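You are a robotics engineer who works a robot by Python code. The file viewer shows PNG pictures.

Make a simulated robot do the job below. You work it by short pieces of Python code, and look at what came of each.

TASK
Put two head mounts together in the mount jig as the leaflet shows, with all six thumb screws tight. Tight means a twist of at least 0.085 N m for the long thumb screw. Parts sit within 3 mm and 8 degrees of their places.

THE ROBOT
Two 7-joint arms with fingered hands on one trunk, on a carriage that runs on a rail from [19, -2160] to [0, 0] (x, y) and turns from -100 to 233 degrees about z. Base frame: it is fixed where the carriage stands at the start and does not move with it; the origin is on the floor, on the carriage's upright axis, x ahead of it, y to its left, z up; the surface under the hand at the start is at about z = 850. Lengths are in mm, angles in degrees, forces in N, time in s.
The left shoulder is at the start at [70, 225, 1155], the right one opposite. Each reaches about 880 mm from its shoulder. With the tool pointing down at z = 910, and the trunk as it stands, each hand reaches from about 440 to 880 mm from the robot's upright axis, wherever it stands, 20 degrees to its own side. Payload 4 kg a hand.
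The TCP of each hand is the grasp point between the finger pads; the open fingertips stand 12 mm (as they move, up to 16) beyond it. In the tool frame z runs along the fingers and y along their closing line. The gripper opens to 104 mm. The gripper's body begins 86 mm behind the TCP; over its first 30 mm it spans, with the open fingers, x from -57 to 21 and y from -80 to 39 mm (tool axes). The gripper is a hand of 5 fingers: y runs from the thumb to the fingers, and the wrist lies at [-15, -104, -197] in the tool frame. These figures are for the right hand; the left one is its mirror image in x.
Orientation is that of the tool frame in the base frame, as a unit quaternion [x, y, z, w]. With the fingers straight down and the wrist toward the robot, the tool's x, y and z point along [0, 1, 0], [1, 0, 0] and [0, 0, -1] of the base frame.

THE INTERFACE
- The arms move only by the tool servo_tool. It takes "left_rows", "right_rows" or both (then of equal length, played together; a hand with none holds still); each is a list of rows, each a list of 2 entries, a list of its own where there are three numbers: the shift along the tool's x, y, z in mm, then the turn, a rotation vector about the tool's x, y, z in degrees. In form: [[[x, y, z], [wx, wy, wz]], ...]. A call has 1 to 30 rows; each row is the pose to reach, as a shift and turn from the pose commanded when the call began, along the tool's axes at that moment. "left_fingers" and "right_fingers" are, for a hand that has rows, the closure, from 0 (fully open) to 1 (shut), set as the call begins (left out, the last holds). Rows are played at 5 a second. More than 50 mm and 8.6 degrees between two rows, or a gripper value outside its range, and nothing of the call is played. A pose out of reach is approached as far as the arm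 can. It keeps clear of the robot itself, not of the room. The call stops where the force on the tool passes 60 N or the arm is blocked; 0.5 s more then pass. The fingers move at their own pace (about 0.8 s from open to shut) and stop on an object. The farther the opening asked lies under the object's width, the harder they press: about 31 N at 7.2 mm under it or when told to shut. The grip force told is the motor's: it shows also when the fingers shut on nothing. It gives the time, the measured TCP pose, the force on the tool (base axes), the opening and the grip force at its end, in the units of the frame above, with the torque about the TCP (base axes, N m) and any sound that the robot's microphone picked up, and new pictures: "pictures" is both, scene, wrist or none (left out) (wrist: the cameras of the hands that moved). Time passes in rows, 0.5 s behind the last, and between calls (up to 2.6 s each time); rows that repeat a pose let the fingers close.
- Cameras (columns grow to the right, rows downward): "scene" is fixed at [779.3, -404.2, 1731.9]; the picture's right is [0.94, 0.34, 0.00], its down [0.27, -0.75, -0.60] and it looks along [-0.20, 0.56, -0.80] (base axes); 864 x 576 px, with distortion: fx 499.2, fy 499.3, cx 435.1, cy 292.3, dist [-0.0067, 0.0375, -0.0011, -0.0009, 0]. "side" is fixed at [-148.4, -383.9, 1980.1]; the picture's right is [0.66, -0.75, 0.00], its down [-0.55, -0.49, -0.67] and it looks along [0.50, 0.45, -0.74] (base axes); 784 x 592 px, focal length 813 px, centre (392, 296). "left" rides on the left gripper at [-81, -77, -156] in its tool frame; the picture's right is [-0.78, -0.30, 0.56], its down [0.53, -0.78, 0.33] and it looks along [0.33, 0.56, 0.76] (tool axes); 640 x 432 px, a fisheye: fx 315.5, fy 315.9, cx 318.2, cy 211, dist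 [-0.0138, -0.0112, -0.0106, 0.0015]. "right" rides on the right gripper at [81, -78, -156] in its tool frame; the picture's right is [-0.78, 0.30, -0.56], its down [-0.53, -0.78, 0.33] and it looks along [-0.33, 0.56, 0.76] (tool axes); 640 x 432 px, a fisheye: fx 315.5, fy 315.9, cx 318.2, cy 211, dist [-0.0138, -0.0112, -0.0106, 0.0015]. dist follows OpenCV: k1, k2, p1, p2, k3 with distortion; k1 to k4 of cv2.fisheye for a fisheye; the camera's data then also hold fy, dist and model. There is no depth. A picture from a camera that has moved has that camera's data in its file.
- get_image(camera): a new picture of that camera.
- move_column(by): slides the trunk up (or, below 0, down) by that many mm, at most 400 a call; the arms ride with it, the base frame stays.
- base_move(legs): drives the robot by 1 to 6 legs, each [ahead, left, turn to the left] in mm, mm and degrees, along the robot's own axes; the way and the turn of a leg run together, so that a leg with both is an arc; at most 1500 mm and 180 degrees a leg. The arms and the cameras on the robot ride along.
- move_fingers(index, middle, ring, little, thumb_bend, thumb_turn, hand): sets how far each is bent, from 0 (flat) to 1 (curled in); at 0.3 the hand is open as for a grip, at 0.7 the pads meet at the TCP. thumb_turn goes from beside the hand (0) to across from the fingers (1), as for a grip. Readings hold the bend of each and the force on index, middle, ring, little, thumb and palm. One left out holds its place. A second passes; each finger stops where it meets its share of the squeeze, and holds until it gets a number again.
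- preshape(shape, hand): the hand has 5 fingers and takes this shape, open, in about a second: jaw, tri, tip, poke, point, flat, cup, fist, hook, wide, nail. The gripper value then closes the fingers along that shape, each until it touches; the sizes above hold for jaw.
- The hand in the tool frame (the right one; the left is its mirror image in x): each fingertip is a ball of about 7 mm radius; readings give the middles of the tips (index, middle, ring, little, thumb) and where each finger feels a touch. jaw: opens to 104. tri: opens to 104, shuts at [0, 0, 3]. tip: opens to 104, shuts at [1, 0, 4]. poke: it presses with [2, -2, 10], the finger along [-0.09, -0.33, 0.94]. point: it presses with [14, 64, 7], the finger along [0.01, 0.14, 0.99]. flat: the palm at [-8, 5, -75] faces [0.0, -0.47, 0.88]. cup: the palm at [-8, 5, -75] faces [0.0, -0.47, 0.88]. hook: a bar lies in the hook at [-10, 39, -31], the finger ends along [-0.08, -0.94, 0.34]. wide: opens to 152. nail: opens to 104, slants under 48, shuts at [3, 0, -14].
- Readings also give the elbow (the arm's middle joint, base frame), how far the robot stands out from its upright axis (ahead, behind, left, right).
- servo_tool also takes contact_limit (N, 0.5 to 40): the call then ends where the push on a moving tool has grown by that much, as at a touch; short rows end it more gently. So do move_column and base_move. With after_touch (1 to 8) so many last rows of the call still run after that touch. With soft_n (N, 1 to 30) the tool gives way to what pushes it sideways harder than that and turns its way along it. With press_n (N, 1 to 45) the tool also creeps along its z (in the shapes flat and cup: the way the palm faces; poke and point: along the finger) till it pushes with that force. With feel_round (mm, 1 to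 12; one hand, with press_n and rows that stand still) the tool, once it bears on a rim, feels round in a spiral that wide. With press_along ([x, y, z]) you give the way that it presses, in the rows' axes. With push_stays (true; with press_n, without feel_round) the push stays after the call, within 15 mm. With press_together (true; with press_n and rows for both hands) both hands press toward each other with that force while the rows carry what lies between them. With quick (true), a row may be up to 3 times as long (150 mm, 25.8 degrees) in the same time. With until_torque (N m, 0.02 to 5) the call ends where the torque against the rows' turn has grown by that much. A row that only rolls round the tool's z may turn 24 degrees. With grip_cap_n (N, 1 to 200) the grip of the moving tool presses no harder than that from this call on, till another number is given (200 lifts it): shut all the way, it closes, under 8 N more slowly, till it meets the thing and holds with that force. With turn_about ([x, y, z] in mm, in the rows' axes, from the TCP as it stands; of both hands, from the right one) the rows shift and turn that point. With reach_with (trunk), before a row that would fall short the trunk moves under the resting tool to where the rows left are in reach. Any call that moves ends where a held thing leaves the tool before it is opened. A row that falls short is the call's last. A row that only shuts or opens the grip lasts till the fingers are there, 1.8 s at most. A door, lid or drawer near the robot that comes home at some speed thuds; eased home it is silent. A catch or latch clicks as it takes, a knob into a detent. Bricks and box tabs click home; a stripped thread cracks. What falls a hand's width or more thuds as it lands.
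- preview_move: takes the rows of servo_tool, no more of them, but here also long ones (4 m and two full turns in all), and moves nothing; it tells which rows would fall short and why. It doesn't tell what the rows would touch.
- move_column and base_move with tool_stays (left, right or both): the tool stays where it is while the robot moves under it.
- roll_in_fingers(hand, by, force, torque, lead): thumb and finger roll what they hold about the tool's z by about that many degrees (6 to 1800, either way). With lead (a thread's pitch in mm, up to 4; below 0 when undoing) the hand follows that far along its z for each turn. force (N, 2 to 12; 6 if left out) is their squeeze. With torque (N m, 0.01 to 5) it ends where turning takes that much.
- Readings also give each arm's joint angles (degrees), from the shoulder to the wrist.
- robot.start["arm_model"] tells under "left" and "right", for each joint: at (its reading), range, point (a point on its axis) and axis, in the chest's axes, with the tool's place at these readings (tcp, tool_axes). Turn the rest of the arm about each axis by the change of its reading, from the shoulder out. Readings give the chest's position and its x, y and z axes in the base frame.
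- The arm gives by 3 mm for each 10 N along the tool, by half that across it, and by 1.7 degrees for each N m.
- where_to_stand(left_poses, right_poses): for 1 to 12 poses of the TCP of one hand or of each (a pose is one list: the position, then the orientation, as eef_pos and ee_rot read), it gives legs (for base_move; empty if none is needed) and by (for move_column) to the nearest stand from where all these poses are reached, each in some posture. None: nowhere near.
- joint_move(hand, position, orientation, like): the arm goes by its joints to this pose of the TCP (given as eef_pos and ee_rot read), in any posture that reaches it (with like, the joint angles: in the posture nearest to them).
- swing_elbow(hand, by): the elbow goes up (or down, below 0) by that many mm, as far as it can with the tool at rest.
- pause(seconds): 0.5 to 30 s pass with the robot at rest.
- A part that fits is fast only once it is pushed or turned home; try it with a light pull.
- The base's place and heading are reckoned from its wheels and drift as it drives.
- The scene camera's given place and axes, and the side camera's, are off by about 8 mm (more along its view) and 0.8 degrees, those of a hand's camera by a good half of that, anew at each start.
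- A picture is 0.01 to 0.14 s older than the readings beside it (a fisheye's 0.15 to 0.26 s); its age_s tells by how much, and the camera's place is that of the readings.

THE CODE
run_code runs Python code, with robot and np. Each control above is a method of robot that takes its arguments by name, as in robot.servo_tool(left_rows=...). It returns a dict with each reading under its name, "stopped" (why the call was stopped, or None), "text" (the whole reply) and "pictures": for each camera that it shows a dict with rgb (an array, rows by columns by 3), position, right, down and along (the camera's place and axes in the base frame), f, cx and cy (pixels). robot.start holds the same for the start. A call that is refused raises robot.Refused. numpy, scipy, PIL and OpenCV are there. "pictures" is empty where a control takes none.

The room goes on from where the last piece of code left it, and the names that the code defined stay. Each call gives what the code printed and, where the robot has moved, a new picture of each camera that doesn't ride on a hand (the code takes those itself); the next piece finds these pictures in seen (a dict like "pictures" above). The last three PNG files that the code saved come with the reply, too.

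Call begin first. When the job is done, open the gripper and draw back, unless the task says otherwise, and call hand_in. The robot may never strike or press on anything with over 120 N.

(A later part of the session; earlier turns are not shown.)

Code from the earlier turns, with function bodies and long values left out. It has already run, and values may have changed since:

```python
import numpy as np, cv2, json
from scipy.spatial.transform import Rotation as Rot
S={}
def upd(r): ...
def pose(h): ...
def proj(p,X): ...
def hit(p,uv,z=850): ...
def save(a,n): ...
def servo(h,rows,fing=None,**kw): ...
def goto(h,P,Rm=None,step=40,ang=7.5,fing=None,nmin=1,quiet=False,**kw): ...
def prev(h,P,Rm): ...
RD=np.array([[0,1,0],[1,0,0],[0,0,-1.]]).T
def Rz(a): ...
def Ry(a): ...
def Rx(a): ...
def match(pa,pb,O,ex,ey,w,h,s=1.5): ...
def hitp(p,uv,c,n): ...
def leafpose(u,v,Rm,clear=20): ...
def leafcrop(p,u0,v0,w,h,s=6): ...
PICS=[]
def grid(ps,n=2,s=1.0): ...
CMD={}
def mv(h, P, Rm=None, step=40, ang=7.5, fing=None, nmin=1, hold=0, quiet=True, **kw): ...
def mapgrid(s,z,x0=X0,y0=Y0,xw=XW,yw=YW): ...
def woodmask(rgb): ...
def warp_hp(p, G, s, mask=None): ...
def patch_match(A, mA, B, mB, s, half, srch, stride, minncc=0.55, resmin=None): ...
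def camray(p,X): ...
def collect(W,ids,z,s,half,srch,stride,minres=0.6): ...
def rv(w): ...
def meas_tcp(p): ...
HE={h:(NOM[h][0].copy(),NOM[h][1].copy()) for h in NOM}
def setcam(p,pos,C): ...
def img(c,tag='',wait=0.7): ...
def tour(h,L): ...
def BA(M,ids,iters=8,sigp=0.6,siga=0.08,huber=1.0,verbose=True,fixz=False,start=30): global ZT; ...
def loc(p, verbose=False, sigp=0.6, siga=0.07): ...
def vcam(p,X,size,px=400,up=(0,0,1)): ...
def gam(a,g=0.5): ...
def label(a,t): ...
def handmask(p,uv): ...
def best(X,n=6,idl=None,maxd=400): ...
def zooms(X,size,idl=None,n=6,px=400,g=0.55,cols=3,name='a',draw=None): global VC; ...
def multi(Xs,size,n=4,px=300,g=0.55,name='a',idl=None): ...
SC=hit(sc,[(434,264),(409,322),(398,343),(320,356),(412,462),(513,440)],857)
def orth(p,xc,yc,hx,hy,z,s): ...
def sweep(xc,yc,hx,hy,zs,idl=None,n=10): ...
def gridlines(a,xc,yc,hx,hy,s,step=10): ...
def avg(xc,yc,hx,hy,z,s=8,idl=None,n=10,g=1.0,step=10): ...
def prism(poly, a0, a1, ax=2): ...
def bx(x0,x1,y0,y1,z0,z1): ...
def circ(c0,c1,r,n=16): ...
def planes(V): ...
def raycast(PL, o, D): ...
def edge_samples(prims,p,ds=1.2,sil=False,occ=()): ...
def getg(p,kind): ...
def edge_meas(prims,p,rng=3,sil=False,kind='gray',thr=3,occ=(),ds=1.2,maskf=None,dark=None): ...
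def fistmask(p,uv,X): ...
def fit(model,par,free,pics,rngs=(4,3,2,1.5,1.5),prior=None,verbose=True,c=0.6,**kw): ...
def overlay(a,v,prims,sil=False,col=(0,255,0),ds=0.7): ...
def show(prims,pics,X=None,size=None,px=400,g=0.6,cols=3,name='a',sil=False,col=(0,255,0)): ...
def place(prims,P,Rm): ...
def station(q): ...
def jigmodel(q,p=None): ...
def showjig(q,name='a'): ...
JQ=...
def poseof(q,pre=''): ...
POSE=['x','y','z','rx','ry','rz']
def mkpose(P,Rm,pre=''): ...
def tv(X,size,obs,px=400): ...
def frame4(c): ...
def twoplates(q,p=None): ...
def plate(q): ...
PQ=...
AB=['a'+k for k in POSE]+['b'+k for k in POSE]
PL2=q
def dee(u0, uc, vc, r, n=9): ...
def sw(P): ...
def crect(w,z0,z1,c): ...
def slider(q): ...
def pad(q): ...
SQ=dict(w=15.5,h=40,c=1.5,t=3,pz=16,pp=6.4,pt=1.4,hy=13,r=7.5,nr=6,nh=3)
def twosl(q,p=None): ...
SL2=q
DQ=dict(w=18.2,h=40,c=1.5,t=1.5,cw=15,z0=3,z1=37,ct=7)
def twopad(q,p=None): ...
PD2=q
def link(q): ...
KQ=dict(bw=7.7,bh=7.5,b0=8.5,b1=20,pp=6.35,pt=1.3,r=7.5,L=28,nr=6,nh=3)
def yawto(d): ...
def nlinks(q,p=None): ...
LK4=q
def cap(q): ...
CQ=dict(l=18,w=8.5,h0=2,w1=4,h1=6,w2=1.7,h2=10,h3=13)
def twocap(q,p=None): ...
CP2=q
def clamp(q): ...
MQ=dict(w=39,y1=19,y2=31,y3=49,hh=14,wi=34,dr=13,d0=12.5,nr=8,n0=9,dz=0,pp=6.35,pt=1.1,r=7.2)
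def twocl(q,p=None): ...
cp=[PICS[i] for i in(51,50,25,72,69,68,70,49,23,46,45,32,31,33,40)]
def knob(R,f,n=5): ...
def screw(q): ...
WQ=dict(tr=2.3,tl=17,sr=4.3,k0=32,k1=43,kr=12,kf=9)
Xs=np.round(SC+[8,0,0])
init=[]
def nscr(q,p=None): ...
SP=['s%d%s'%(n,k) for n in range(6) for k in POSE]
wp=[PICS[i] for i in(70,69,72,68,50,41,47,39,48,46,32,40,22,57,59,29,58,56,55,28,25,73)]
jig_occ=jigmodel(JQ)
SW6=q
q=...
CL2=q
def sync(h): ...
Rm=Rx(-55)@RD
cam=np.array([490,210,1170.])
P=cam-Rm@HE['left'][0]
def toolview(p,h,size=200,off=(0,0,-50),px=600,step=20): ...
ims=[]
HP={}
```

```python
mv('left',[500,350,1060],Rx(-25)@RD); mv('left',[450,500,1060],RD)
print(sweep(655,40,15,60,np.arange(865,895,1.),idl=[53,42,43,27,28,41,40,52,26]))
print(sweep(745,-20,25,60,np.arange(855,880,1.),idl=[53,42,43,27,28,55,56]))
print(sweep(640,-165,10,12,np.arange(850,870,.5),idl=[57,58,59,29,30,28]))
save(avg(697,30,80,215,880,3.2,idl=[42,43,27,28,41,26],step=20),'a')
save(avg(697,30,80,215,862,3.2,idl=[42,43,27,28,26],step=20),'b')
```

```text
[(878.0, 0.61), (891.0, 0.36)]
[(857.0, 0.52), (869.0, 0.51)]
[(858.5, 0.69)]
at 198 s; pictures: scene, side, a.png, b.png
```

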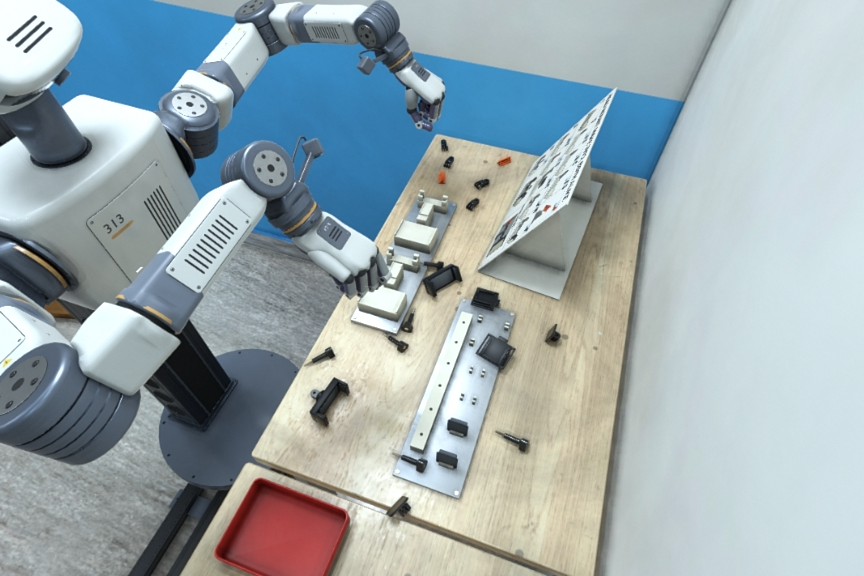

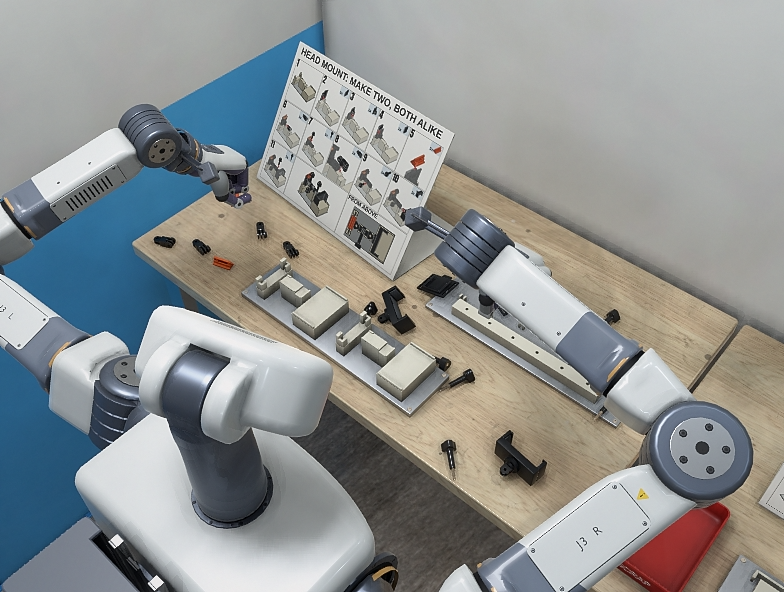

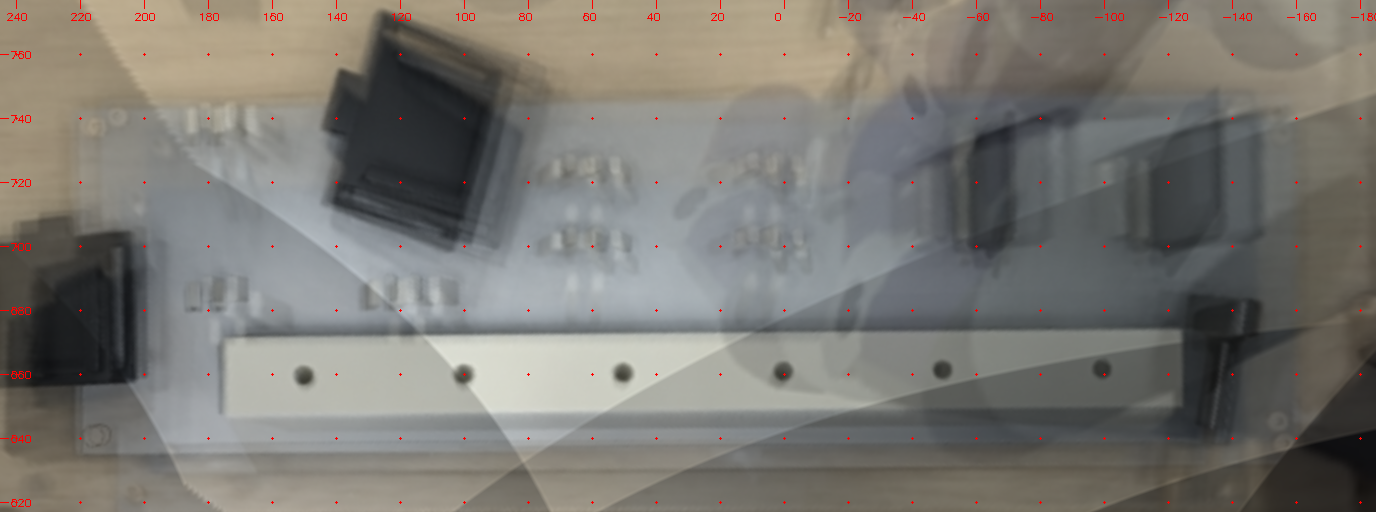

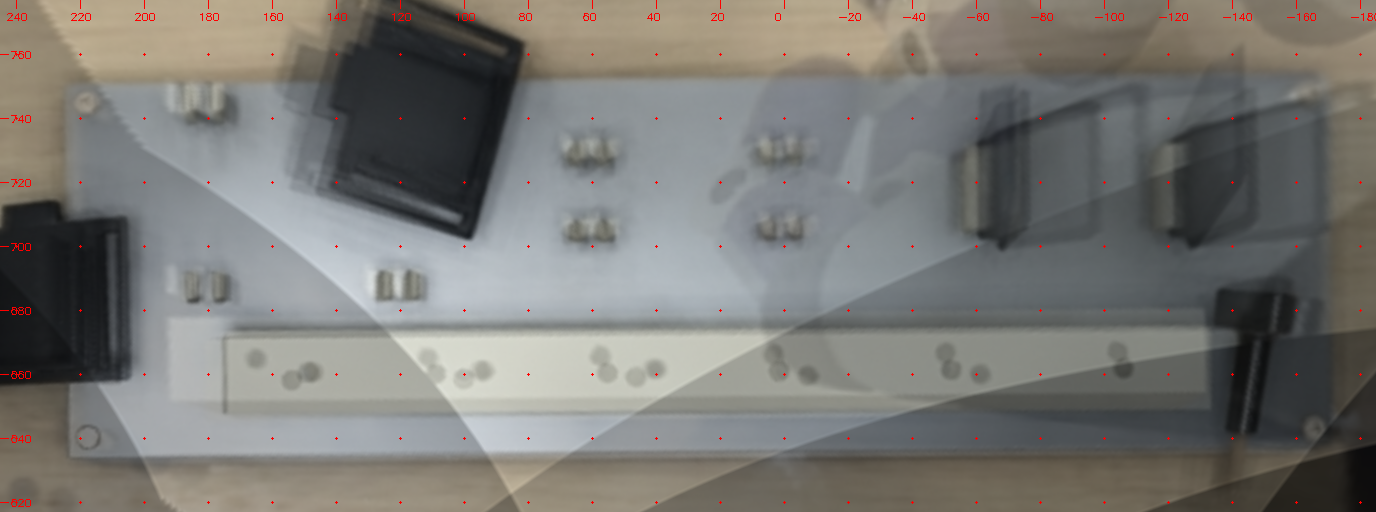

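```python
def dims(q,D): return {k:q[k] for k in D}
PQ=dims(PL2,PQ); PQ.update(Kr0=12.5,Kr1=17.5,Krt=7,Kz0=6,Kz2=9); SQ=dims(SL2,SQ); DQ=dims(PD2,DQ); KQ=dims(LK4,KQ); CQ=dims(CP2,CQ); MQ=dims(CL2,MQ); WQ=dims(SW6,WQ)
DQ.update(h=43.5,z0=3,z1=40.5,c=2.5)
MOD=dict(plate=lambda:plate(PQ),slider=lambda:slider(SQ),pad=lambda:pad(DQ),link=lambda:link(KQ),cap=lambda:cap(CQ),clamp=lambda:clamp(MQ),screw=lambda:screw(WQ))
OBJ={}
for n,q in(('plate',PL2),('slider',SL2),('pad',PD2),('cap',CP2),('clamp',CL2)):
    for k in'ab': OBJ[n+k.upper()]=poseof(q,k)
for k in'AB': P,Rm=OBJ['pad'+k]; OBJ['pad'+k]=(P-3.8*Rm[:,2],Rm)
for n in range(4): OBJ['link%d'%n]=poseof(LK4,'k%d'%n)
for n in range(6): OBJ['screw%d'%n]=poseof(SW6,'s%d'%n)
OBJ0=dict(OBJ)
def oprims(n,po=None): return place(MOD[n[:-1]](),*(po or OBJ[n]))
JQ.update(zl=902.5,zr=905,zl2=898.5)
RJ=Rz(JQ['a']); PJ={1:np.array([JQ['x'],JQ['y'],0])}; PJ[2]=PJ[1]+RJ@[0,-200,0]
def J(st,x,y,z): return PJ[st]+RJ@np.array([x,y,z],float)
rack=[bx(634,752,-174,224,850,858),bx(647,674,-125,175,858,878)]+[bx(x-5,x+5,y-7,y+7,858,869) for x in(688,745) for y in(180,120)]+[bx(x-4,x+4,y-7,y+7,858,869) for x in(706,730) for y in(61,1)]+[bx(705,731,y-8,y+8,858,868) for y in(-65,-125)]
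lf=np.array([[648,311,850],[790,297,1112],[850,295,850]],float); leaf=[np.vstack([lf,lf+[29,409,0]])]
FIX=dict(table=[bx(372,980,-1200,752,800,850)],jig=jigmodel(JQ)+place([bx(-48,47,-174-200,34,850,862)],PJ[1],RJ),rack=rack,leaflet=leaf,wall=[bx(985,1100,-1200,1200,0,2000)],leaf2=[bx(660,880,-850,-400,850,1120)],tray=[bx(385,575,-400,-250,850,885)])
def hand_spheres(h,a=17,shape='tip'):
    C=[]
    def seg(name,A,B,ra,rb,n=4):
        for t in np.linspace(0,1,n): C.append((name,np.array(A)*(1-t)+np.array(B)*t,ra*(1-t)+rb*t))
    def fing(name,x):
        tip=(x,a,4); dip=(x+1,a+10-(a-17)*.07,-9); pip=(x+2,36+(a-17)*.67,-34)
        C.append((name+'tip',np.array(tip,float),7.3)); seg(name,(np.array(tip)*.6+np.array(dip)*.4),dip,7.5,8.5,2); seg(name,dip,pip,8.5,9.5); seg(name,pip,(x+5,32,-80),9.5,11)
    if shape=='tri': fing('index',9.3); fing('middle',-9)
    else:
        fing('index',0); seg('middle',(-11,32,-82),(-10,32,-31),10,9); seg('middle',(-10,32,-31),(-9,4,-32),9,8.5); seg('middle',(-9,4,-32),(-9,-4,-48),8.5,7.5)
    C.append(('thumbtip',np.array([0,-a-1,3.]),7.5)); seg('thumb',(0,-a-5,-4),(0,-a-11,-15),8.5,10,2); seg('thumb',(0,-a-11,-15),(5,-a*.6-32,-50),10,14); seg('thumb',(5,-a*.6-32,-50),(3,-60,-100),14,22)
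    seg('ring',(-28,30,-84),(-27,28,-36),10,9); seg('ring',(-27,28,-36),(-26,1,-39),9,8.5); seg('little',(-48,27,-88),(-45,22,-48),10,8.5); seg('little',(-45,22,-48),(-40,-2,-47),8.5,8)
    for x in(-40,4): seg('palm',(x,22,-100),(-15+(x+18)*.3,-65,-150),19,30)
    seg('wrist',(-15,-65,-150),(-15,-104,-197),42,52,3); C.append(('cam',np.array([84,-86,-163.]),27))
    X=np.array([c[1] for c in C]); 
    if h=='left': X[:,0]*=-1
    return [c[0] for c in C],X,np.array([c[2] for c in C])
def clear(h,P,Rm,a=17,shape='tip',ignore=(),lim=15,pr=True):
    nm,X,r=hand_spheres(h,a,shape); X=X@Rm.T+P; out=[]
    for n in list(FIX)+list(OBJ):
        if n in ignore: continue
        d=np.min([(X@N.T-dd).max(1)-r for N,dd in map(planes,FIX[n] if n in FIX else oprims(n))],0); k=np.argmin(d)
        if d[k]<lim: out.append((round(float(d[k]),1),n,nm[k]))
    out.sort()
    if pr: print('  clear',out)
    return out
def toolR(z,y):
    z=np.array(z,float); z/=np.linalg.norm(z); y=np.array(y,float); y-=z*(y@z); y/=np.linalg.norm(y); return np.stack([np.cross(y,z),y,z],1)
TIPZ=3.5
def pv(h,P,Rm):
    t=prev(h,P,Rm); return 'ok' if t.startswith('every') else t.split('\n')[0][:330]
# plate B: pinch its side edges
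Pp,Rp=OBJ['plateB']; G=Pp+Rp@[0,0,30]; Rm=toolR(Rp[:,1],Rp[:,0]*np.sign(Rp[0,0])); print(G,Rp); clear('right',G-TIPZ*Rm[:,2],Rm,45,ignore=['plateB']); print(pv('right',G,Rm))
Pp,Rp=OBJ['plateA']; G=Pp+Rp@[0,0,28]; Rm=toolR([0,0,-1],Rp[:,2]); print(G,Rp); clear('right',G-TIPZ*Rm[:,2],Rm,41,ignore=['plateA']); print(pv('right',G,Rm))
for G in([560,-10,857.5],[590,20,857.5],[600,450,857.5],[500,600,857.5]):
  for yaw in(0,-30,-60,-90):
    Rm=Rz(yaw)@Rx(55)@RD; P=np.array(G)-TIPZ*Rm[:,2]; print(G,yaw,pv('left',P,Rm)[:200]); clear('left',P,Rm,45)
```

```text
[740.108 117.509 871.947] [[ 0.964  0.078  0.253]
 [-0.265  0.261  0.928]
 [ 0.006 -0.962  0.273]]
  clear [(-4.4, 'rack', 'thumbtip'), (14.4, 'table', 'indextip')]
ok
[684.957 234.864 863.281] [[ 0.027 -0.027  0.999]
 [-0.964 -0.264  0.019]
 [ 0.264 -0.964 -0.033]]
  clear [(2.6, 'rack', 'thumbtip'), (5.5, 'table', 'indextip')]
right hand would fall short: row 4 (row 4: joint 2 at its end (1 is at the shoulder); short by 58.0 mm and 0.0 degrees; no clear posture reaches the last pose from here; it does with the tool turned by [22.0, -21.0, 0.0] degrees about the base axes; with reach_with the robot looks for a place from which the rows are in reach)
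[560, -10, 857.5] 0 ok
  clear [(-12.4, 'clampB', 'thumb'), (-0.1, 'table', 'indextip'), (9.9, 'rack', 'index')]
[560, -10, 857.5] -30 ok
  clear [(-0.5, 'clampB', 'thumb'), (-0.1, 'table', 'indextip')]
[560, -10, 857.5] -60 ok
  clear [(-0.1, 'table', 'indextip'), (5.0, 'clampB', 'index')]
[560, -10, 857.5] -90 ok
  clear [(-1.8, 'clampB', 'index'), (-0.1, 'table', 'indextip'), (6.1, 'screw2', 'thumb')]
[590, 20, 857.5] 0 ok
  clear [(-8.1, 'rack', 'indextip'), (-0.1, 'table', 'indextip'), (-0.0, 'clampB', 'cam')]
[590, 20, 857.5] -30 ok
  clear [(-11.3, 'clampB', 'cam'), (-3.2, 'rack', 'index'), (-0.1, 'table', 'indextip'), (6.1, 'screw2', 'thumbtip')]
[590, 20, 857.5] -60 ok
  clear [(-11.1, 'screw2', 'thumb'), (-0.1, 'table', 'indextip'), (4.1, 'screw3', 'cam'), (8.5, 'clampB', 'palm'), (13.8, 'rack', 'indextip'), (14.8, 'jig', 'thumb')]
[590, 20, 857.5] -90 ok
  clear [(-2.8, 'screw2', 'thumb'), (-0.1, 'table', 'indextip'), (3.5, 'jig', 'cam'), (12.8, 'screw1', 'thumb')]
[600, 450, 857.5] 0 ok
  clear [(-27.8, 'jig', 'cam'), (-15.1, 'screw0', 'cam'), (-0.1, 'table', 'indextip'), (1.7, 'leaflet', 'index'), (5.7, 'clampA', 'cam')]
[600, 450, 857.5] -30 ok
  clear [(-21.8, 'jig', 'cam'), (-0.1, 'table', 'indextip'), (11.1, 'leaflet', 'index'), (14.3, 'link1', 'thumbtip')]
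[600, 450, 857.5] -60 ok
  clear [(-20.7, 'jig', 'thumb'), (-5.0, 'link1', 'thumb'), (-0.1, 'table', 'indextip')]
[600, 450, 857.5] -90 ok
  clear [(-2.8, 'jig', 'palm'), (-2.4, 'link1', 'thumb'), (-0.1, 'table', 'indextip')]
[500, 600, 857.5] 0 ok
  clear [(-8.9, 'link0', 'index'), (-6.7, 'capB', 'thumbtip'), (-4.8, 'jig', 'cam'), (-0.1, 'table', 'indextip')]
[500, 600, 857.5] -30 ok
  clear [(-0.1, 'table', 'indextip'), (0.3, 'link2', 'thumbtip'), (2.8, 'capB', 'thumb'), (5.5, 'link0', 'indextip')]
[500, 600, 857.5] -60 ok
  clear [(-7.6, 'link2', 'thumb'), (-0.1, 'table', 'indextip'), (12.9, 'capB', 'middle')]
[500, 600, 857.5] -90 left hand would fall short: row 7 (row 7: joint 3, 5 at its end (1 is at the shoulder); short by 22.0 mm and 9.0 degrees; another posture of the arm reaches the last pose; with reach_with the robot lo
  clear [(-2.2, 'link2', 'thumb'), (-0.1, 'table', 'indextip'), (11.6, 'capB', 'index')]
at 198 s; pictures: scene, side
```

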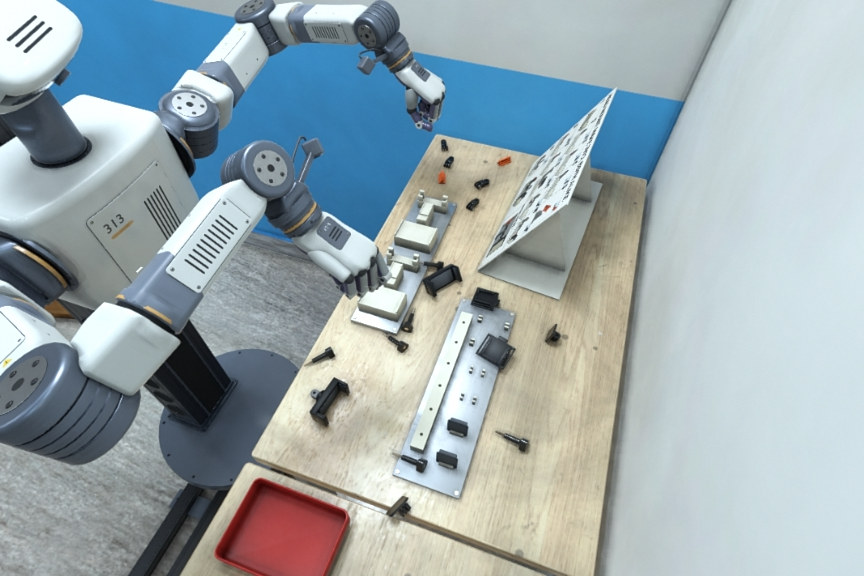

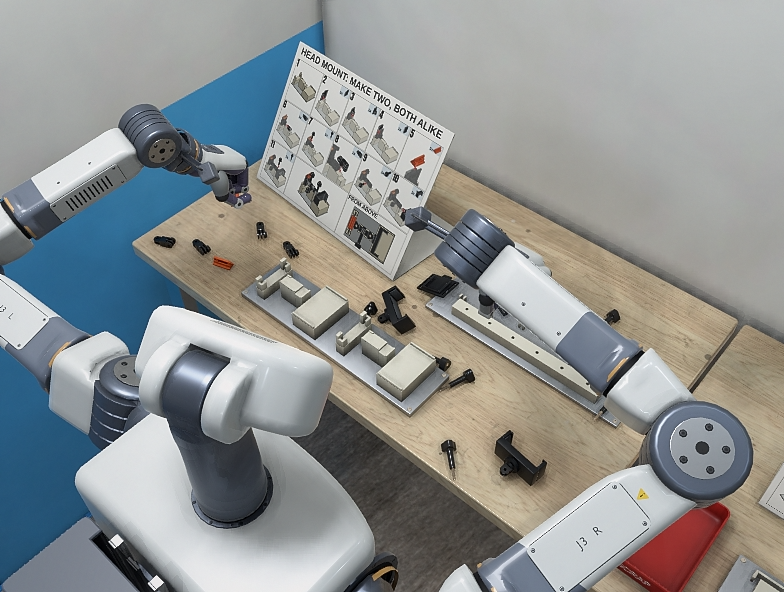

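```python
def plate_stage(G,yaw):
    # plate lying pad side up, tab toward the hand's index side; G is the pinch point (plate z=38)
    Rp=Rz(yaw)@np.array([[1,0,0],[0,0,1],[0,-1,0.]]).T   # columns x,y,z of the plate
    Rp=Rz(yaw)@np.stack([[1,0,0],[0,0,-1],[0,1,0.]],1)@Ry(180) if 0 else Rz(yaw)@np.stack([[-1,0,0],[0,0,-1],[0,-1,0.]],1)
    return np.array(G)-38*Rp[:,2],Rp
print(np.linalg.det(plate_stage([0,0,0],0)[1]))
res=[]
for x in(520,540,560,580):
  for y in(-40,-20,0,20):
    for yaw in(0,-15,-30,-45,-60):
        Rm=Rz(yaw)@Rx(45)@RD; G=np.array([x,y,857.5]); o=clear('left',G-TIPZ*Rm[:,2],Rm,46,ignore=['table'],lim=60,pr=False); res.append((o[0][0],x,y,yaw,o[0][1:]))
res.sort(reverse=True); print(res[:8])
for st in(1,2):
    Rm=RJ@Rx(-45)@RD; G=J(st,0,0,885+38); clear('left',G-TIPZ*Rm[:,2],Rm,42,lim=25); print(pv('left',G,Rm))
Pp,Rp=OBJ['plateA']; G=Pp+Rp@[0,0,28]
for tilt in(0,15):
    Rm=toolR(Rx(tilt)@[0,0,-1],Rp[:,2]); print(tilt,pv('left',G,Rm)); clear('left',G-TIPZ*Rm[:,2],Rm,41,ignore=['plateA'],lim=30)
```

```text
1.0
[(22.6, 580, -20, -60, ('clampB', 'palm')), (21.3, 560, 0, -45, ('clampB', 'thumb')), (18.8, 540, 20, -30, ('screw3', 'thumb')), (17.6, 580, -40, -60, ('clampB', 'thumb')), (16.9, 560, 20, -30, ('screw2', 'thumbtip')), (16.0, 540, 20, -45, ('clampB', 'index')), (15.9, 540, 0, -45, ('clampB', 'index')), (15.8, 560, -20, -60, ('clampB', 'index'))]
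  clear [(8.7, 'jig', 'indextip')]
ok
  clear [(8.7, 'jig', 'indextip')]
ok
0 ok
  clear [(2.6, 'rack', 'thumbtip'), (5.5, 'table', 'indextip'), (10.8, 'leaflet', 'palm'), (21.6, 'clampA', 'thumb')]
15 ok
  clear [(2.3, 'rack', 'index'), (5.6, 'table', 'indextip'), (22.6, 'clampA', 'thumbtip')]
at 198 s; pictures: scene, side
```

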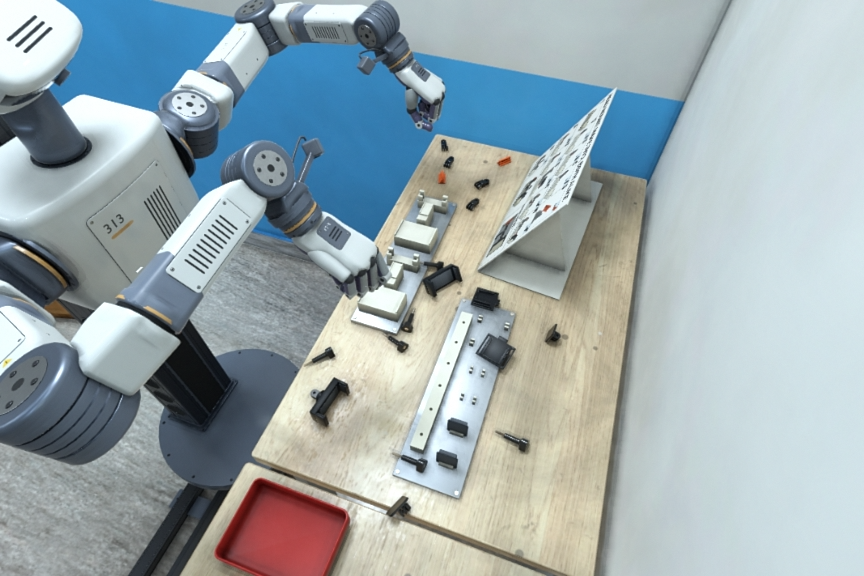

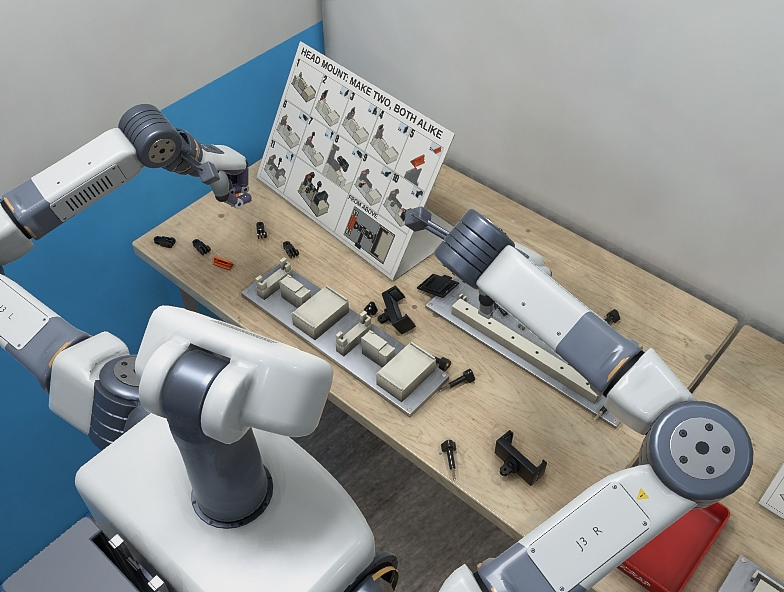

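```python
def pvs(h,way):
    P0,R0_=CMD[h]; rows=[]; Pa,Ra=P0,R0_; last=np.zeros(3)
    for P,Rm in way:
        w=Rot.from_matrix(Ra.T@Rm).as_rotvec(degrees=True); n=max(1,int(np.ceil(np.linalg.norm(w)/45)))
        for i in range(1,n+1):
            Pi=Pa+(np.array(P)-Pa)*i/n; Ri=Ra@rv(w*i/n); v=Rot.from_matrix(R0_.T@Ri).as_rotvec(degrees=True); nv=np.linalg.norm(v)
            if nv>1e-6:
                alt=v*(nv-360)/nv
                if np.linalg.norm(alt-last)<np.linalg.norm(v-last): v=alt
            last=v; rows.append([(R0_.T@(Pi-P0)).tolist(),v.tolist()])
        Pa,Ra=np.array(P,float),Rm
    t=robot.preview_move(**{h+'_rows':rows})['text']
    return 'ok' if t.startswith('every') else '(%d rows) '%len(rows)+t.split('\n')[0][:330]
def look(h,verbose=False,set_cmd=True,wait=0.7):
    p=loc(img(h,wait=wait),verbose)
    if set_cmd: CMD[h]=(p['Pt'].copy(),p['Rt'].copy())
    p.pop('g_gray',None); return p
def tipmask(p,uv,X,pad=2.0):
    # drop edge points hidden by the camera's own hand
    if p.get('cam') not in('left','right'): return np.ones(len(uv),bool)
    ok=np.ones(len(uv),bool)
    for hh,(P,Rm,a,shape) in p.get('hands',{}).items():
        nm,C,r=hand_spheres(hh,a,shape); k=[i for i,n in enumerate(nm) if n not in('cam','wrist') or hh!=p['cam']]; C=C[k]@Rm.T+P-p['position']; r=r[k]+pad
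        D=X-p['position']; d=np.linalg.norm(D,axis=1); D=D/d[:,None]; t=D@C.T; dd=np.sqrt(np.maximum((C*C).sum(1)-t*t,0))
        ok&=~((dd<r)&(t>0)).any(1)
    return ok
_look=look
def look(h,verbose=False,set_cmd=True,wait=0.7):
    p=_look(h,verbose,set_cmd,wait); p['hands']={}
    for hh in('left','right'):
        T=np.array(S[hh+'_fingertips']); P,Rm=(p['Pt'],p['Rt']) if hh==h else CMD[hh]
        p['hands'][hh]=(P,Rm,(T[0,1]-T[4,1])/2 if S[hh+'_shape']!='fist' else 15,'tri' if S[hh+'_shape']=='tri' else 'tip')
    return p
def fitobj(n,pics,po=None,rngs=(4,3,2,1.5,1.2),sp=2.,sa=4.,store=True,verbose=True,free=POSE,**kw):
    L=MOD[n[:-1]](); P,Rm=po or OBJ[n]; c=np.vstack(L); c=(c.min(0)+c.max(0))/2; Lc=[V-c for V in L]
    def m(q,p=None): return place(Lc,*poseof(q))
    a=dict(sil=True,maskf=tipmask,ds=0.8); a.update(dict(kind='orange') if n.startswith('cap') else dict(dark=125)); a.update(kw)
    q=fit(m,mkpose(P+Rm@c,Rm),free,pics,rngs=rngs,prior=dict(x=sp,y=sp,z=sp,rx=sa,ry=sa,rz=sa),verbose=False,**a)
    Pc,R2=poseof(q); po2=(Pc-R2@c,R2)
    if verbose: print('  fit',n,'n',q['_n'],'med %.2f'%q['_med'],'d',np.round(Pc-P-Rm@c,2),'da',np.round([q['rx'],q['ry'],q['rz']],1),'sd',np.round(list(q['_sd'].values()),2))
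    if store: OBJ[n]=po2
    return po2
def opening(h,mm,cap=None,n=3):
    kw={} if cap is None else dict(grip_cap_n=cap)
    return servo(h,[[[0,0,0],[0,0,0]]]*n,float(np.clip(1-mm/104,0,1)),**kw)
def shape(h,s_): upd(robot.preshape(shape=s_,hand=h))
def tcpfor(G,Rm): return np.array(G,float)-TIPZ*Rm[:,2]
Pp,Rp=OBJ['plateB']; G=Pp+Rp@[0,0,27]; Rm=toolR(Rp[:,1],Rp[:,0]); Pg=tcpfor(G,Rm); clear('right',Pg,Rm,42,ignore=['plateB']); clear('right',Pg,Rm,45,ignore=['plateB'])
Ps,Rs=plate_stage([560,-10,857.5],-45); R2=Rs@Rp.T@Rm; P2=Ps+Rs@Rp.T@(Pg-Pp); print(P2,R2)
clear('right',P2,R2,45)
up=np.array([0,0,1.])
print(pvs('right',[(Pg+60*up,Rm),(Pg,Rm),(Pg+70*up,Rm),(P2+70*up,Rz(60)@RD),(P2+70*up,R2),(P2,R2)]))
```

```text
clear [(-2.7, 'rack', 'thumbtip'), (13.6, 'table', 'indextip')]
  clear [(-5.2, 'rack', 'thumbtip'), (13.6, 'table', 'indextip')]
[567.778  -2.222 861.   ] [[-0.707 -0.707  0.   ]
 [-0.707  0.707 -0.   ]
 [-0.     0.    -1.   ]]
  clear [(-0.3, 'table', 'indextip')]
(8 rows) right hand would fall short: row 6, 7, 8 (row 6: joint 7 at its end (1 is at the shoulder); short by 2.0 mm and 39.0 degrees; another posture of the arm reaches the last pose; with reach_with the robot looks for a place from which the rows are in reach)
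at 198 s; pictures: scene, side
```

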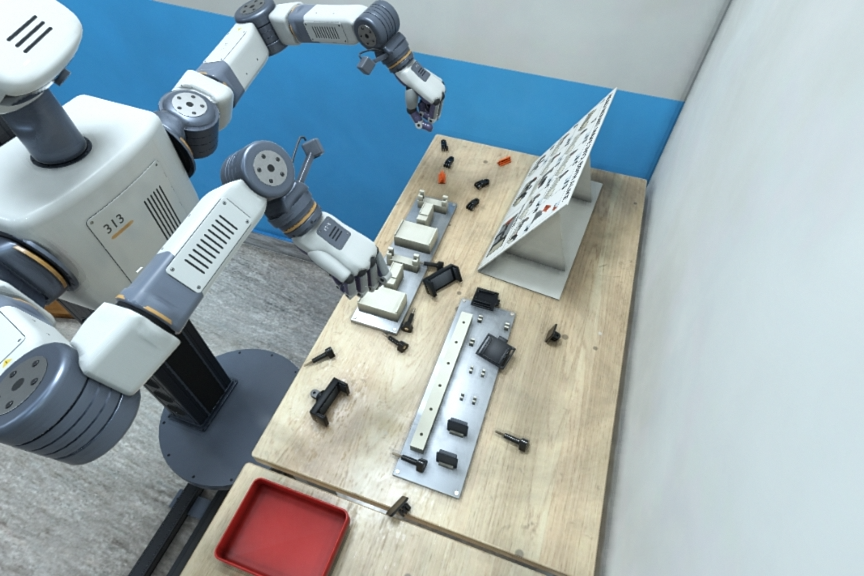

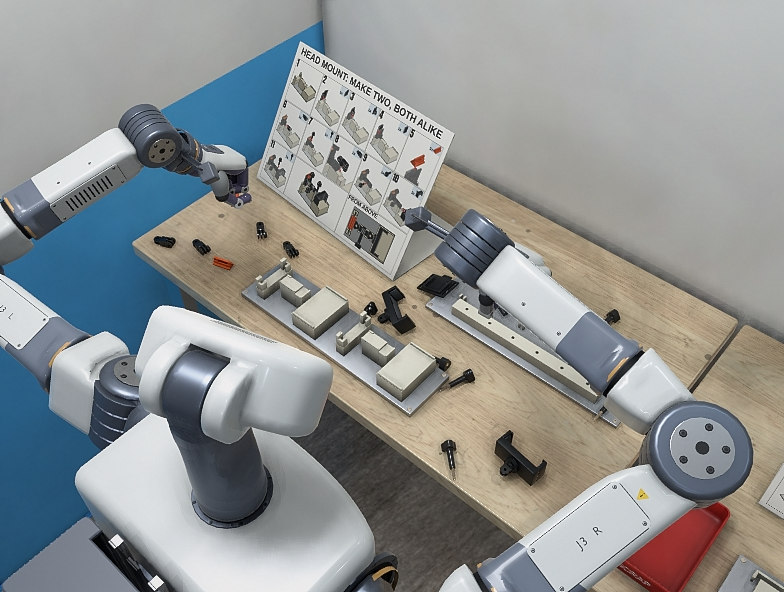

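```python
def handdraw(a,v,p,h):
    P,Rm=(p['Pt'],p['Rt']) if h==p['cam'] else p['hands'][h][:2]
    for t in np.array(S[h+'_fingertips'])[[0,4]]:
        X=P+Rm@t; q=proj(v,X)[0]; cv2.circle(a,(int(q[0]),int(q[1])),int(7*v['f']/np.linalg.norm(X-v['position'])),(255,255,0),1)
    return a
def view(pics,names,X=None,size=100,px=450,g=0.6,name='a',extra=(),cols=3,raw=False):
    pr_=sum([oprims(n) for n in names],[])+list(extra); ims=[]
    if X is None: V=np.vstack(oprims(names[0])); X=(V.min(0)+V.max(0))/2
    for p in pics:
        v=vcam(p,X,size,px); a=gam(v['rgb'],g)
        if raw: ims.append(label(a,p['id']))
        if pr_: ims.append(label(overlay(a,v,pr_,ds=1.0),p['id']))
    save(grid(ims,min(cols,len(ims))),name)
h='right'
G=Pp+Rp@[0,0,37]; Rm=toolR(Rp[:,1],Rp[:,0]); Pg=tcpfor(G,Rm); clear(h,Pg,Rm,45,ignore=['plateB'])
shape(h,'tip'); opening(h,75); sync(h)
mv(h,Pg-50*Rm[:,2]+[0,0,20],Rm); p1=look(h,True); print(p1['Pt']-(Pg-50*Rm[:,2]+[0,0,20]))
mv(h,Pg-18*Rm[:,2],Rm,step=20); p2=look(h,True); print(p2['Pt']-(Pg-18*Rm[:,2]),Rot.from_matrix(p2['Rt']@Rm.T).as_rotvec(degrees=True))
fitobj('plateB',[p1,p2],store=False)
view([p1,p2],['plateB'],size=130); print(S['right_fingertips'],S['right_opening'])
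```

```text
clear [(1.6, 'rack', 'thumbtip')]
loc n 928 med 0.57 dx [ 0.03 -1.06 -0.17 -0.02  0.13  0.02] sd [0.04 0.07 0.09 0.02 0.02 0.01]
[0.874 1.096 0.062]
loc n 900 med 0.6 dx [-0.36  0.26 -0.2   0.02  0.08  0.05] sd [0.03 0.05 0.07 0.01 0.01 0.01]
[-2.724 -0.915 -0.634] [ 0.157  0.202 -0.071]
  fit plateB n 894 med 0.18 d [-0.1  -0.38  0.16] da [0.2 0.4 0.1] sd [0.12 0.09 0.34 0.28 0.25 0.13]
[[-0.3, 44.1, 4.1], [-8.3, -4.6, -46.4], [-24.7, -6.7, -54.9], [-36.7, -7.9, -61.6], [0.3, -45.4, 3.0]] 74.7
at 206 s; pictures: scene, side, a.png
```

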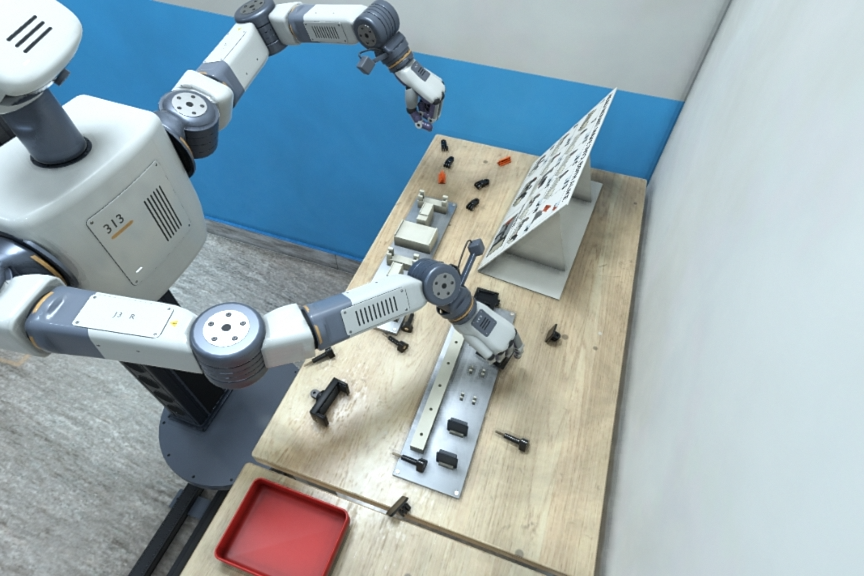

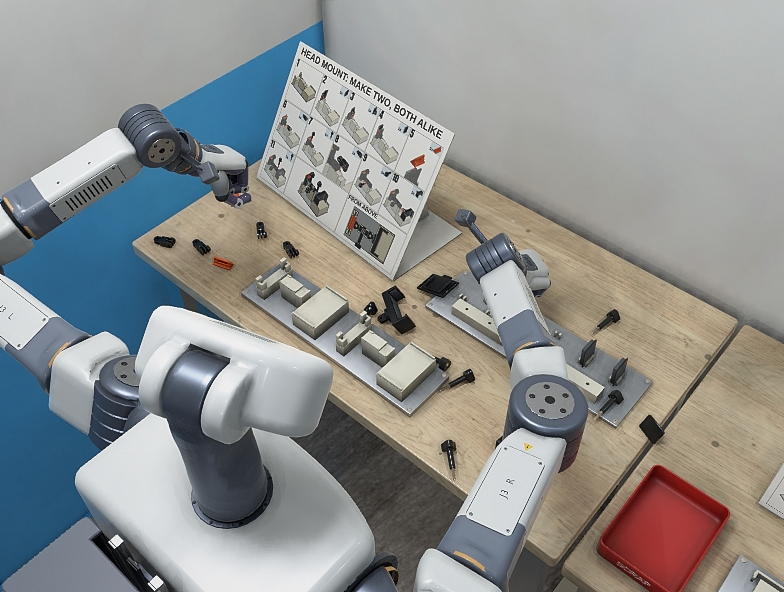

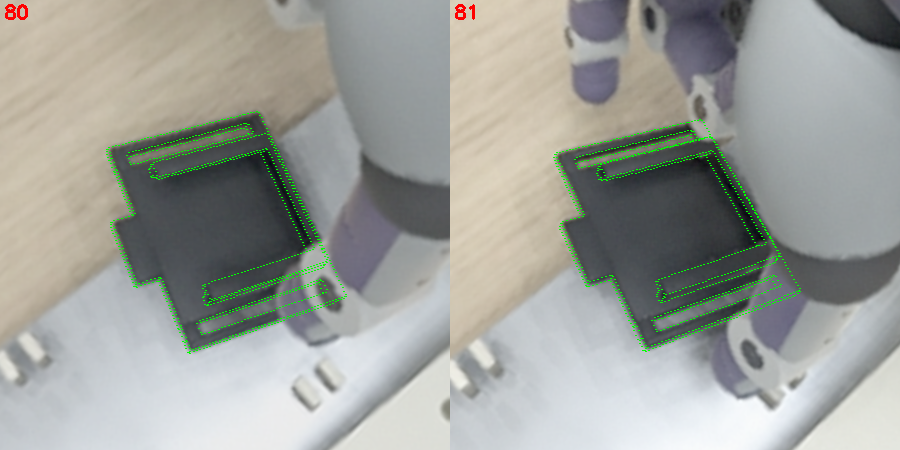

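```python
def wmove(h,d,n=1,**kw):
    P0,R0_=CMD[h]; return mv(h,P0+np.array(d,float),R0_,nmin=n,**kw)
base=look(h)['Pt']; tot=np.zeros(3)
for d in [(1,0,0),(1,0,0),(1,0,0),(1,0,0),(-1,0,0),(-1,0,0),(-1,0,0),(-1,0,0),(0,1,0),(0,1,0),(0,1,0),(0,-1,0),(0,-1,0),(0,-1,0),(0,0,1),(0,0,1),(0,0,1),(0,0,-1),(0,0,-1),(0,0,-1),(0,0,10),(0,0,-10)]:
    wmove(h,d); tot+=d; p=look(h,set_cmd=False); print(d,tot,np.round(p['Pt']-base-tot,2),np.round(Rot.from_matrix(p['Rt']@Rm.T).as_rotvec(degrees=True),2),S['chest position'][2]); PICS[-1]={'cam':None,'id':p['id']}
```

```text
(1, 0, 0) [1. 0. 0.] [ 1.19 -0.23 -0.11] [ 0.17  0.21 -0.05] 1151.3
(1, 0, 0) [2. 0. 0.] [ 1.05  0.19 -0.14] [ 0.17  0.21 -0.06] 1151.3
(1, 0, 0) [3. 0. 0.] [ 0.96  0.62 -0.17] [ 0.17  0.22 -0.06] 1151.3
(1, 0, 0) [4. 0. 0.] [ 1.2  -0.06 -0.22] [ 0.17  0.21 -0.05] 1151.3
(-1, 0, 0) [3. 0. 0.] [ 1.28 -0.51  0.84] [ 0.16  0.21 -0.09] 1151.3
(-1, 0, 0) [2. 0. 0.] [1.03 0.08 0.83] [ 0.17  0.21 -0.07] 1151.3
(-1, 0, 0) [1. 0. 0.] [ 1.22 -0.39 -0.14] [ 0.15  0.2  -0.08] 1151.3
(-1, 0, 0) [0. 0. 0.] [ 0.92  0.18 -1.16] [ 0.15  0.22 -0.08] 1151.3
(0, 1, 0) [0. 1. 0.] [ 1.47  0.49 -0.11] [ 0.16  0.21 -0.06] 1151.3
(0, 1, 0) [0. 2. 0.] [ 1.15  0.34 -0.17] [ 0.16  0.21 -0.07] 1151.3
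(0, 1, 0) [0. 3. 0.] [ 0.75  0.36 -0.18] [ 0.16  0.21 -0.06] 1151.3
(0, -1, 0) [0. 2. 0.] [ 1.13  0.34 -0.17] [ 0.17  0.22 -0.07] 1151.3
(0, -1, 0) [0. 1. 0.] [1.46 0.33 0.82] [ 0.16  0.21 -0.07] 1151.3
(0, -1, 0) [0. 0. 0.] [ 0.94 -0.06  0.83] [ 0.16  0.23 -0.07] 1151.3
(0, 0, 1) [0. 0. 1.] [0.91 0.02 0.75] [ 0.17  0.2  -0.06] 1151.3
(0, 0, 1) [0. 0. 2.] [ 0.9  -0.03 -0.25] [ 0.16  0.21 -0.07] 1151.3
(0, 0, 1) [0. 0. 3.] [ 1.8   0.36 -0.2 ] [ 0.17  0.21 -0.06] 1151.3
(0, 0, -1) [0. 0. 2.] [ 1.82  0.35 -0.35] [ 0.16  0.21 -0.06] 1151.3
(0, 0, -1) [0. 0. 1.] [ 1.2  -0.97 -0.28] [ 0.16  0.21 -0.07] 1151.3
(0, 0, -1) [0. 0. 0.] [ 1.18 -0.91 -0.33] [ 0.15  0.21 -0.07] 1151.3
(0, 0, 10) [ 0.  0. 10.] [ 1.23 -0.33  0.39] [ 0.17  0.22 -0.06] 1151.3
(0, 0, -10) [0. 0. 0.] [ 1.22 -0.54 -0.42] [ 0.16  0.21 -0.07] 1151.3
at 233 s; pictures: scene, side
```

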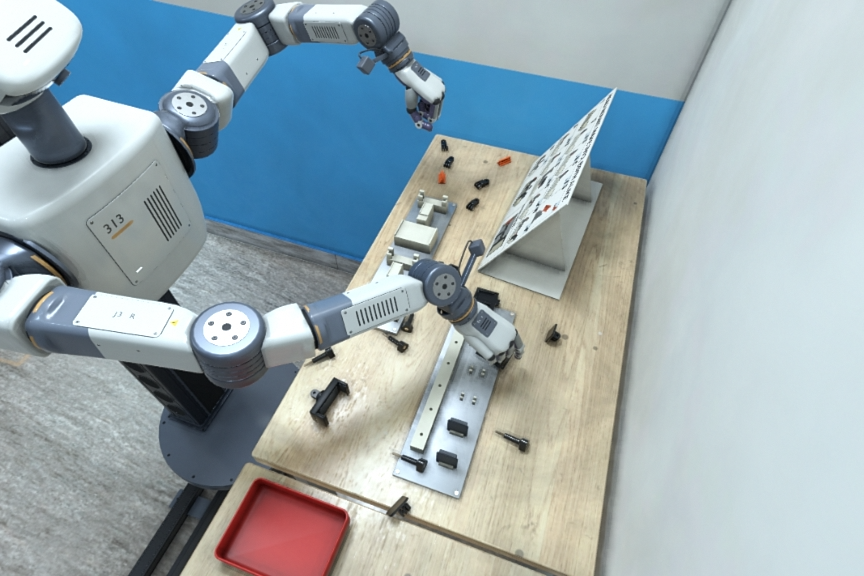

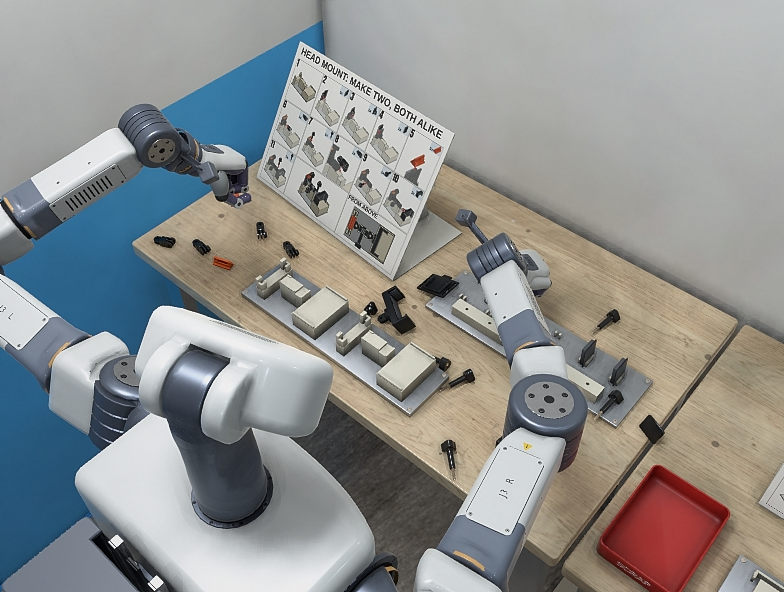

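```python
base=look(h)['Pt']; tot=np.zeros(3)
for d in [(0,0,0)]*4+[(0,0,.25)]*8+[(.25,0,0)]*8+[(0,.25,0)]*8:
    wmove(h,d); tot+=d; p=look(h,set_cmd=False); print(tot,np.round(p['Pt']-base,2),S['right_joint angles'],S['chest position'][2]); PICS[-1]={'cam':None,'id':p['id']}
```

```text
[0. 0. 0.] [-0.01 -0.01 -0.06] [83.8, -8.8, -93.3, 41.2, -125.2, 58.1, -97.7] 1151.3
[0. 0. 0.] [-0.01 -0.02 -0.04] [83.8, -8.8, -93.3, 41.2, -125.2, 58.1, -97.7] 1151.3
[0. 0. 0.] [-0.01 -0.03 -0.05] [83.8, -8.8, -93.3, 41.2, -125.2, 58.1, -97.7] 1151.3
[0. 0. 0.] [-0.02 -0.01 -0.05] [83.8, -8.8, -93.3, 41.2, -125.2, 58.1, -97.7] 1151.3
[0.   0.   0.25] [-0.02 -0.01 -0.04] [83.8, -8.8, -93.3, 41.2, -125.2, 58.1, -97.7] 1151.3
[0.  0.  0.5] [-0.  -0.  -0.1] [83.8, -8.8, -93.3, 41.2, -125.2, 58.1, -97.7] 1151.3
[0.   0.   0.75] [ 0.89  0.41 -0.15] [83.7, -9.0, -93.2, 40.7, -125.1, 58.0, -98.0] 1151.3
[0. 0. 1.] [0.88 0.32 0.96] [83.8, -9.0, -93.2, 40.8, -125.0, 58.1, -98.0] 1151.3
[0.   0.   1.25] [0.85 0.36 0.89] [83.8, -9.0, -93.2, 40.8, -125.0, 58.1, -98.0] 1151.3
[0.  0.  1.5] [-0.38  0.85  0.94] [83.9, -8.9, -93.3, 41.2, -125.1, 58.3, -97.6] 1151.3
[0.   0.   1.75] [0.55 1.3  0.92] [83.8, -9.1, -93.2, 40.7, -125.0, 58.1, -97.9] 1151.3
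[0. 0. 2.] [0.53 1.22 0.88] [83.8, -9.1, -93.2, 40.7, -125.0, 58.1, -97.9] 1151.3
[0.25 0.   2.  ] [0.89 0.18 1.91] [83.9, -9.0, -93.2, 40.9, -125.0, 58.2, -98.0] 1151.3
[0.5 0.  2. ] [0.87 0.25 1.82] [83.9, -9.0, -93.2, 40.9, -125.0, 58.2, -98.0] 1151.3
[0.75 0.   2.  ] [0.87 0.22 1.82] [83.9, -9.0, -93.2, 40.9, -125.0, 58.2, -98.0] 1151.3
[1. 0. 2.] [1.39 1.56 1.83] [83.9, -9.4, -93.1, 40.2, -124.9, 58.0, -98.3] 1151.3
[1.25 0.   2.  ] [1.44 1.43 0.75] [83.8, -9.4, -93.2, 40.1, -124.9, 57.9, -98.2] 1151.3
[1.5 0.  2. ] [1.53 1.09 1.1 ] [83.8, -9.3, -93.2, 40.2, -124.9, 58.0, -98.2] 1151.3
[1.75 0.   2.  ] [1.47 1.18 1.15] [83.8, -9.3, -93.2, 40.2, -124.9, 58.0, -98.2] 1151.3
[2. 0. 2.] [1.49 1.15 1.13] [83.8, -9.3, -93.2, 40.2, -124.9, 58.0, -98.2] 1151.3
[2.   0.25 2.  ] [2.41 1.55 2.17] [83.9, -9.6, -93.1, 39.7, -124.7, 57.9, -98.6] 1151.3
[2.  0.5 2. ] [2.48 1.4  2.14] [83.9, -9.5, -93.1, 39.7, -124.7, 57.9, -98.6] 1151.3
[2.   0.75 2.  ] [2.44 1.45 2.14] [83.9, -9.6, -93.1, 39.7, -124.7, 57.9, -98.6] 1151.3
[2. 1. 2.] [2.44 1.47 2.13] [83.9, -9.6, -93.1, 39.7, -124.7, 57.9, -98.6] 1151.3
[2.   1.25 2.  ] [2.02 2.48 1.08] [83.8, -9.7, -93.1, 39.5, -124.8, 57.8, -98.5] 1151.3
[2.  1.5 2. ] [2.1  2.39 1.11] [83.8, -9.7, -93.1, 39.5, -124.8, 57.8, -98.5] 1151.3
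[2.   1.75 2.  ] [1.7  3.42 1.06] [83.8, -9.9, -93.1, 39.4, -124.8, 57.8, -98.5] 1151.3
[2. 2. 2.] [1.74 3.32 2.12] [83.9, -9.8, -93.1, 39.5, -124.7, 57.9, -98.5] 1151.3
at 264 s; pictures: scene, side
```

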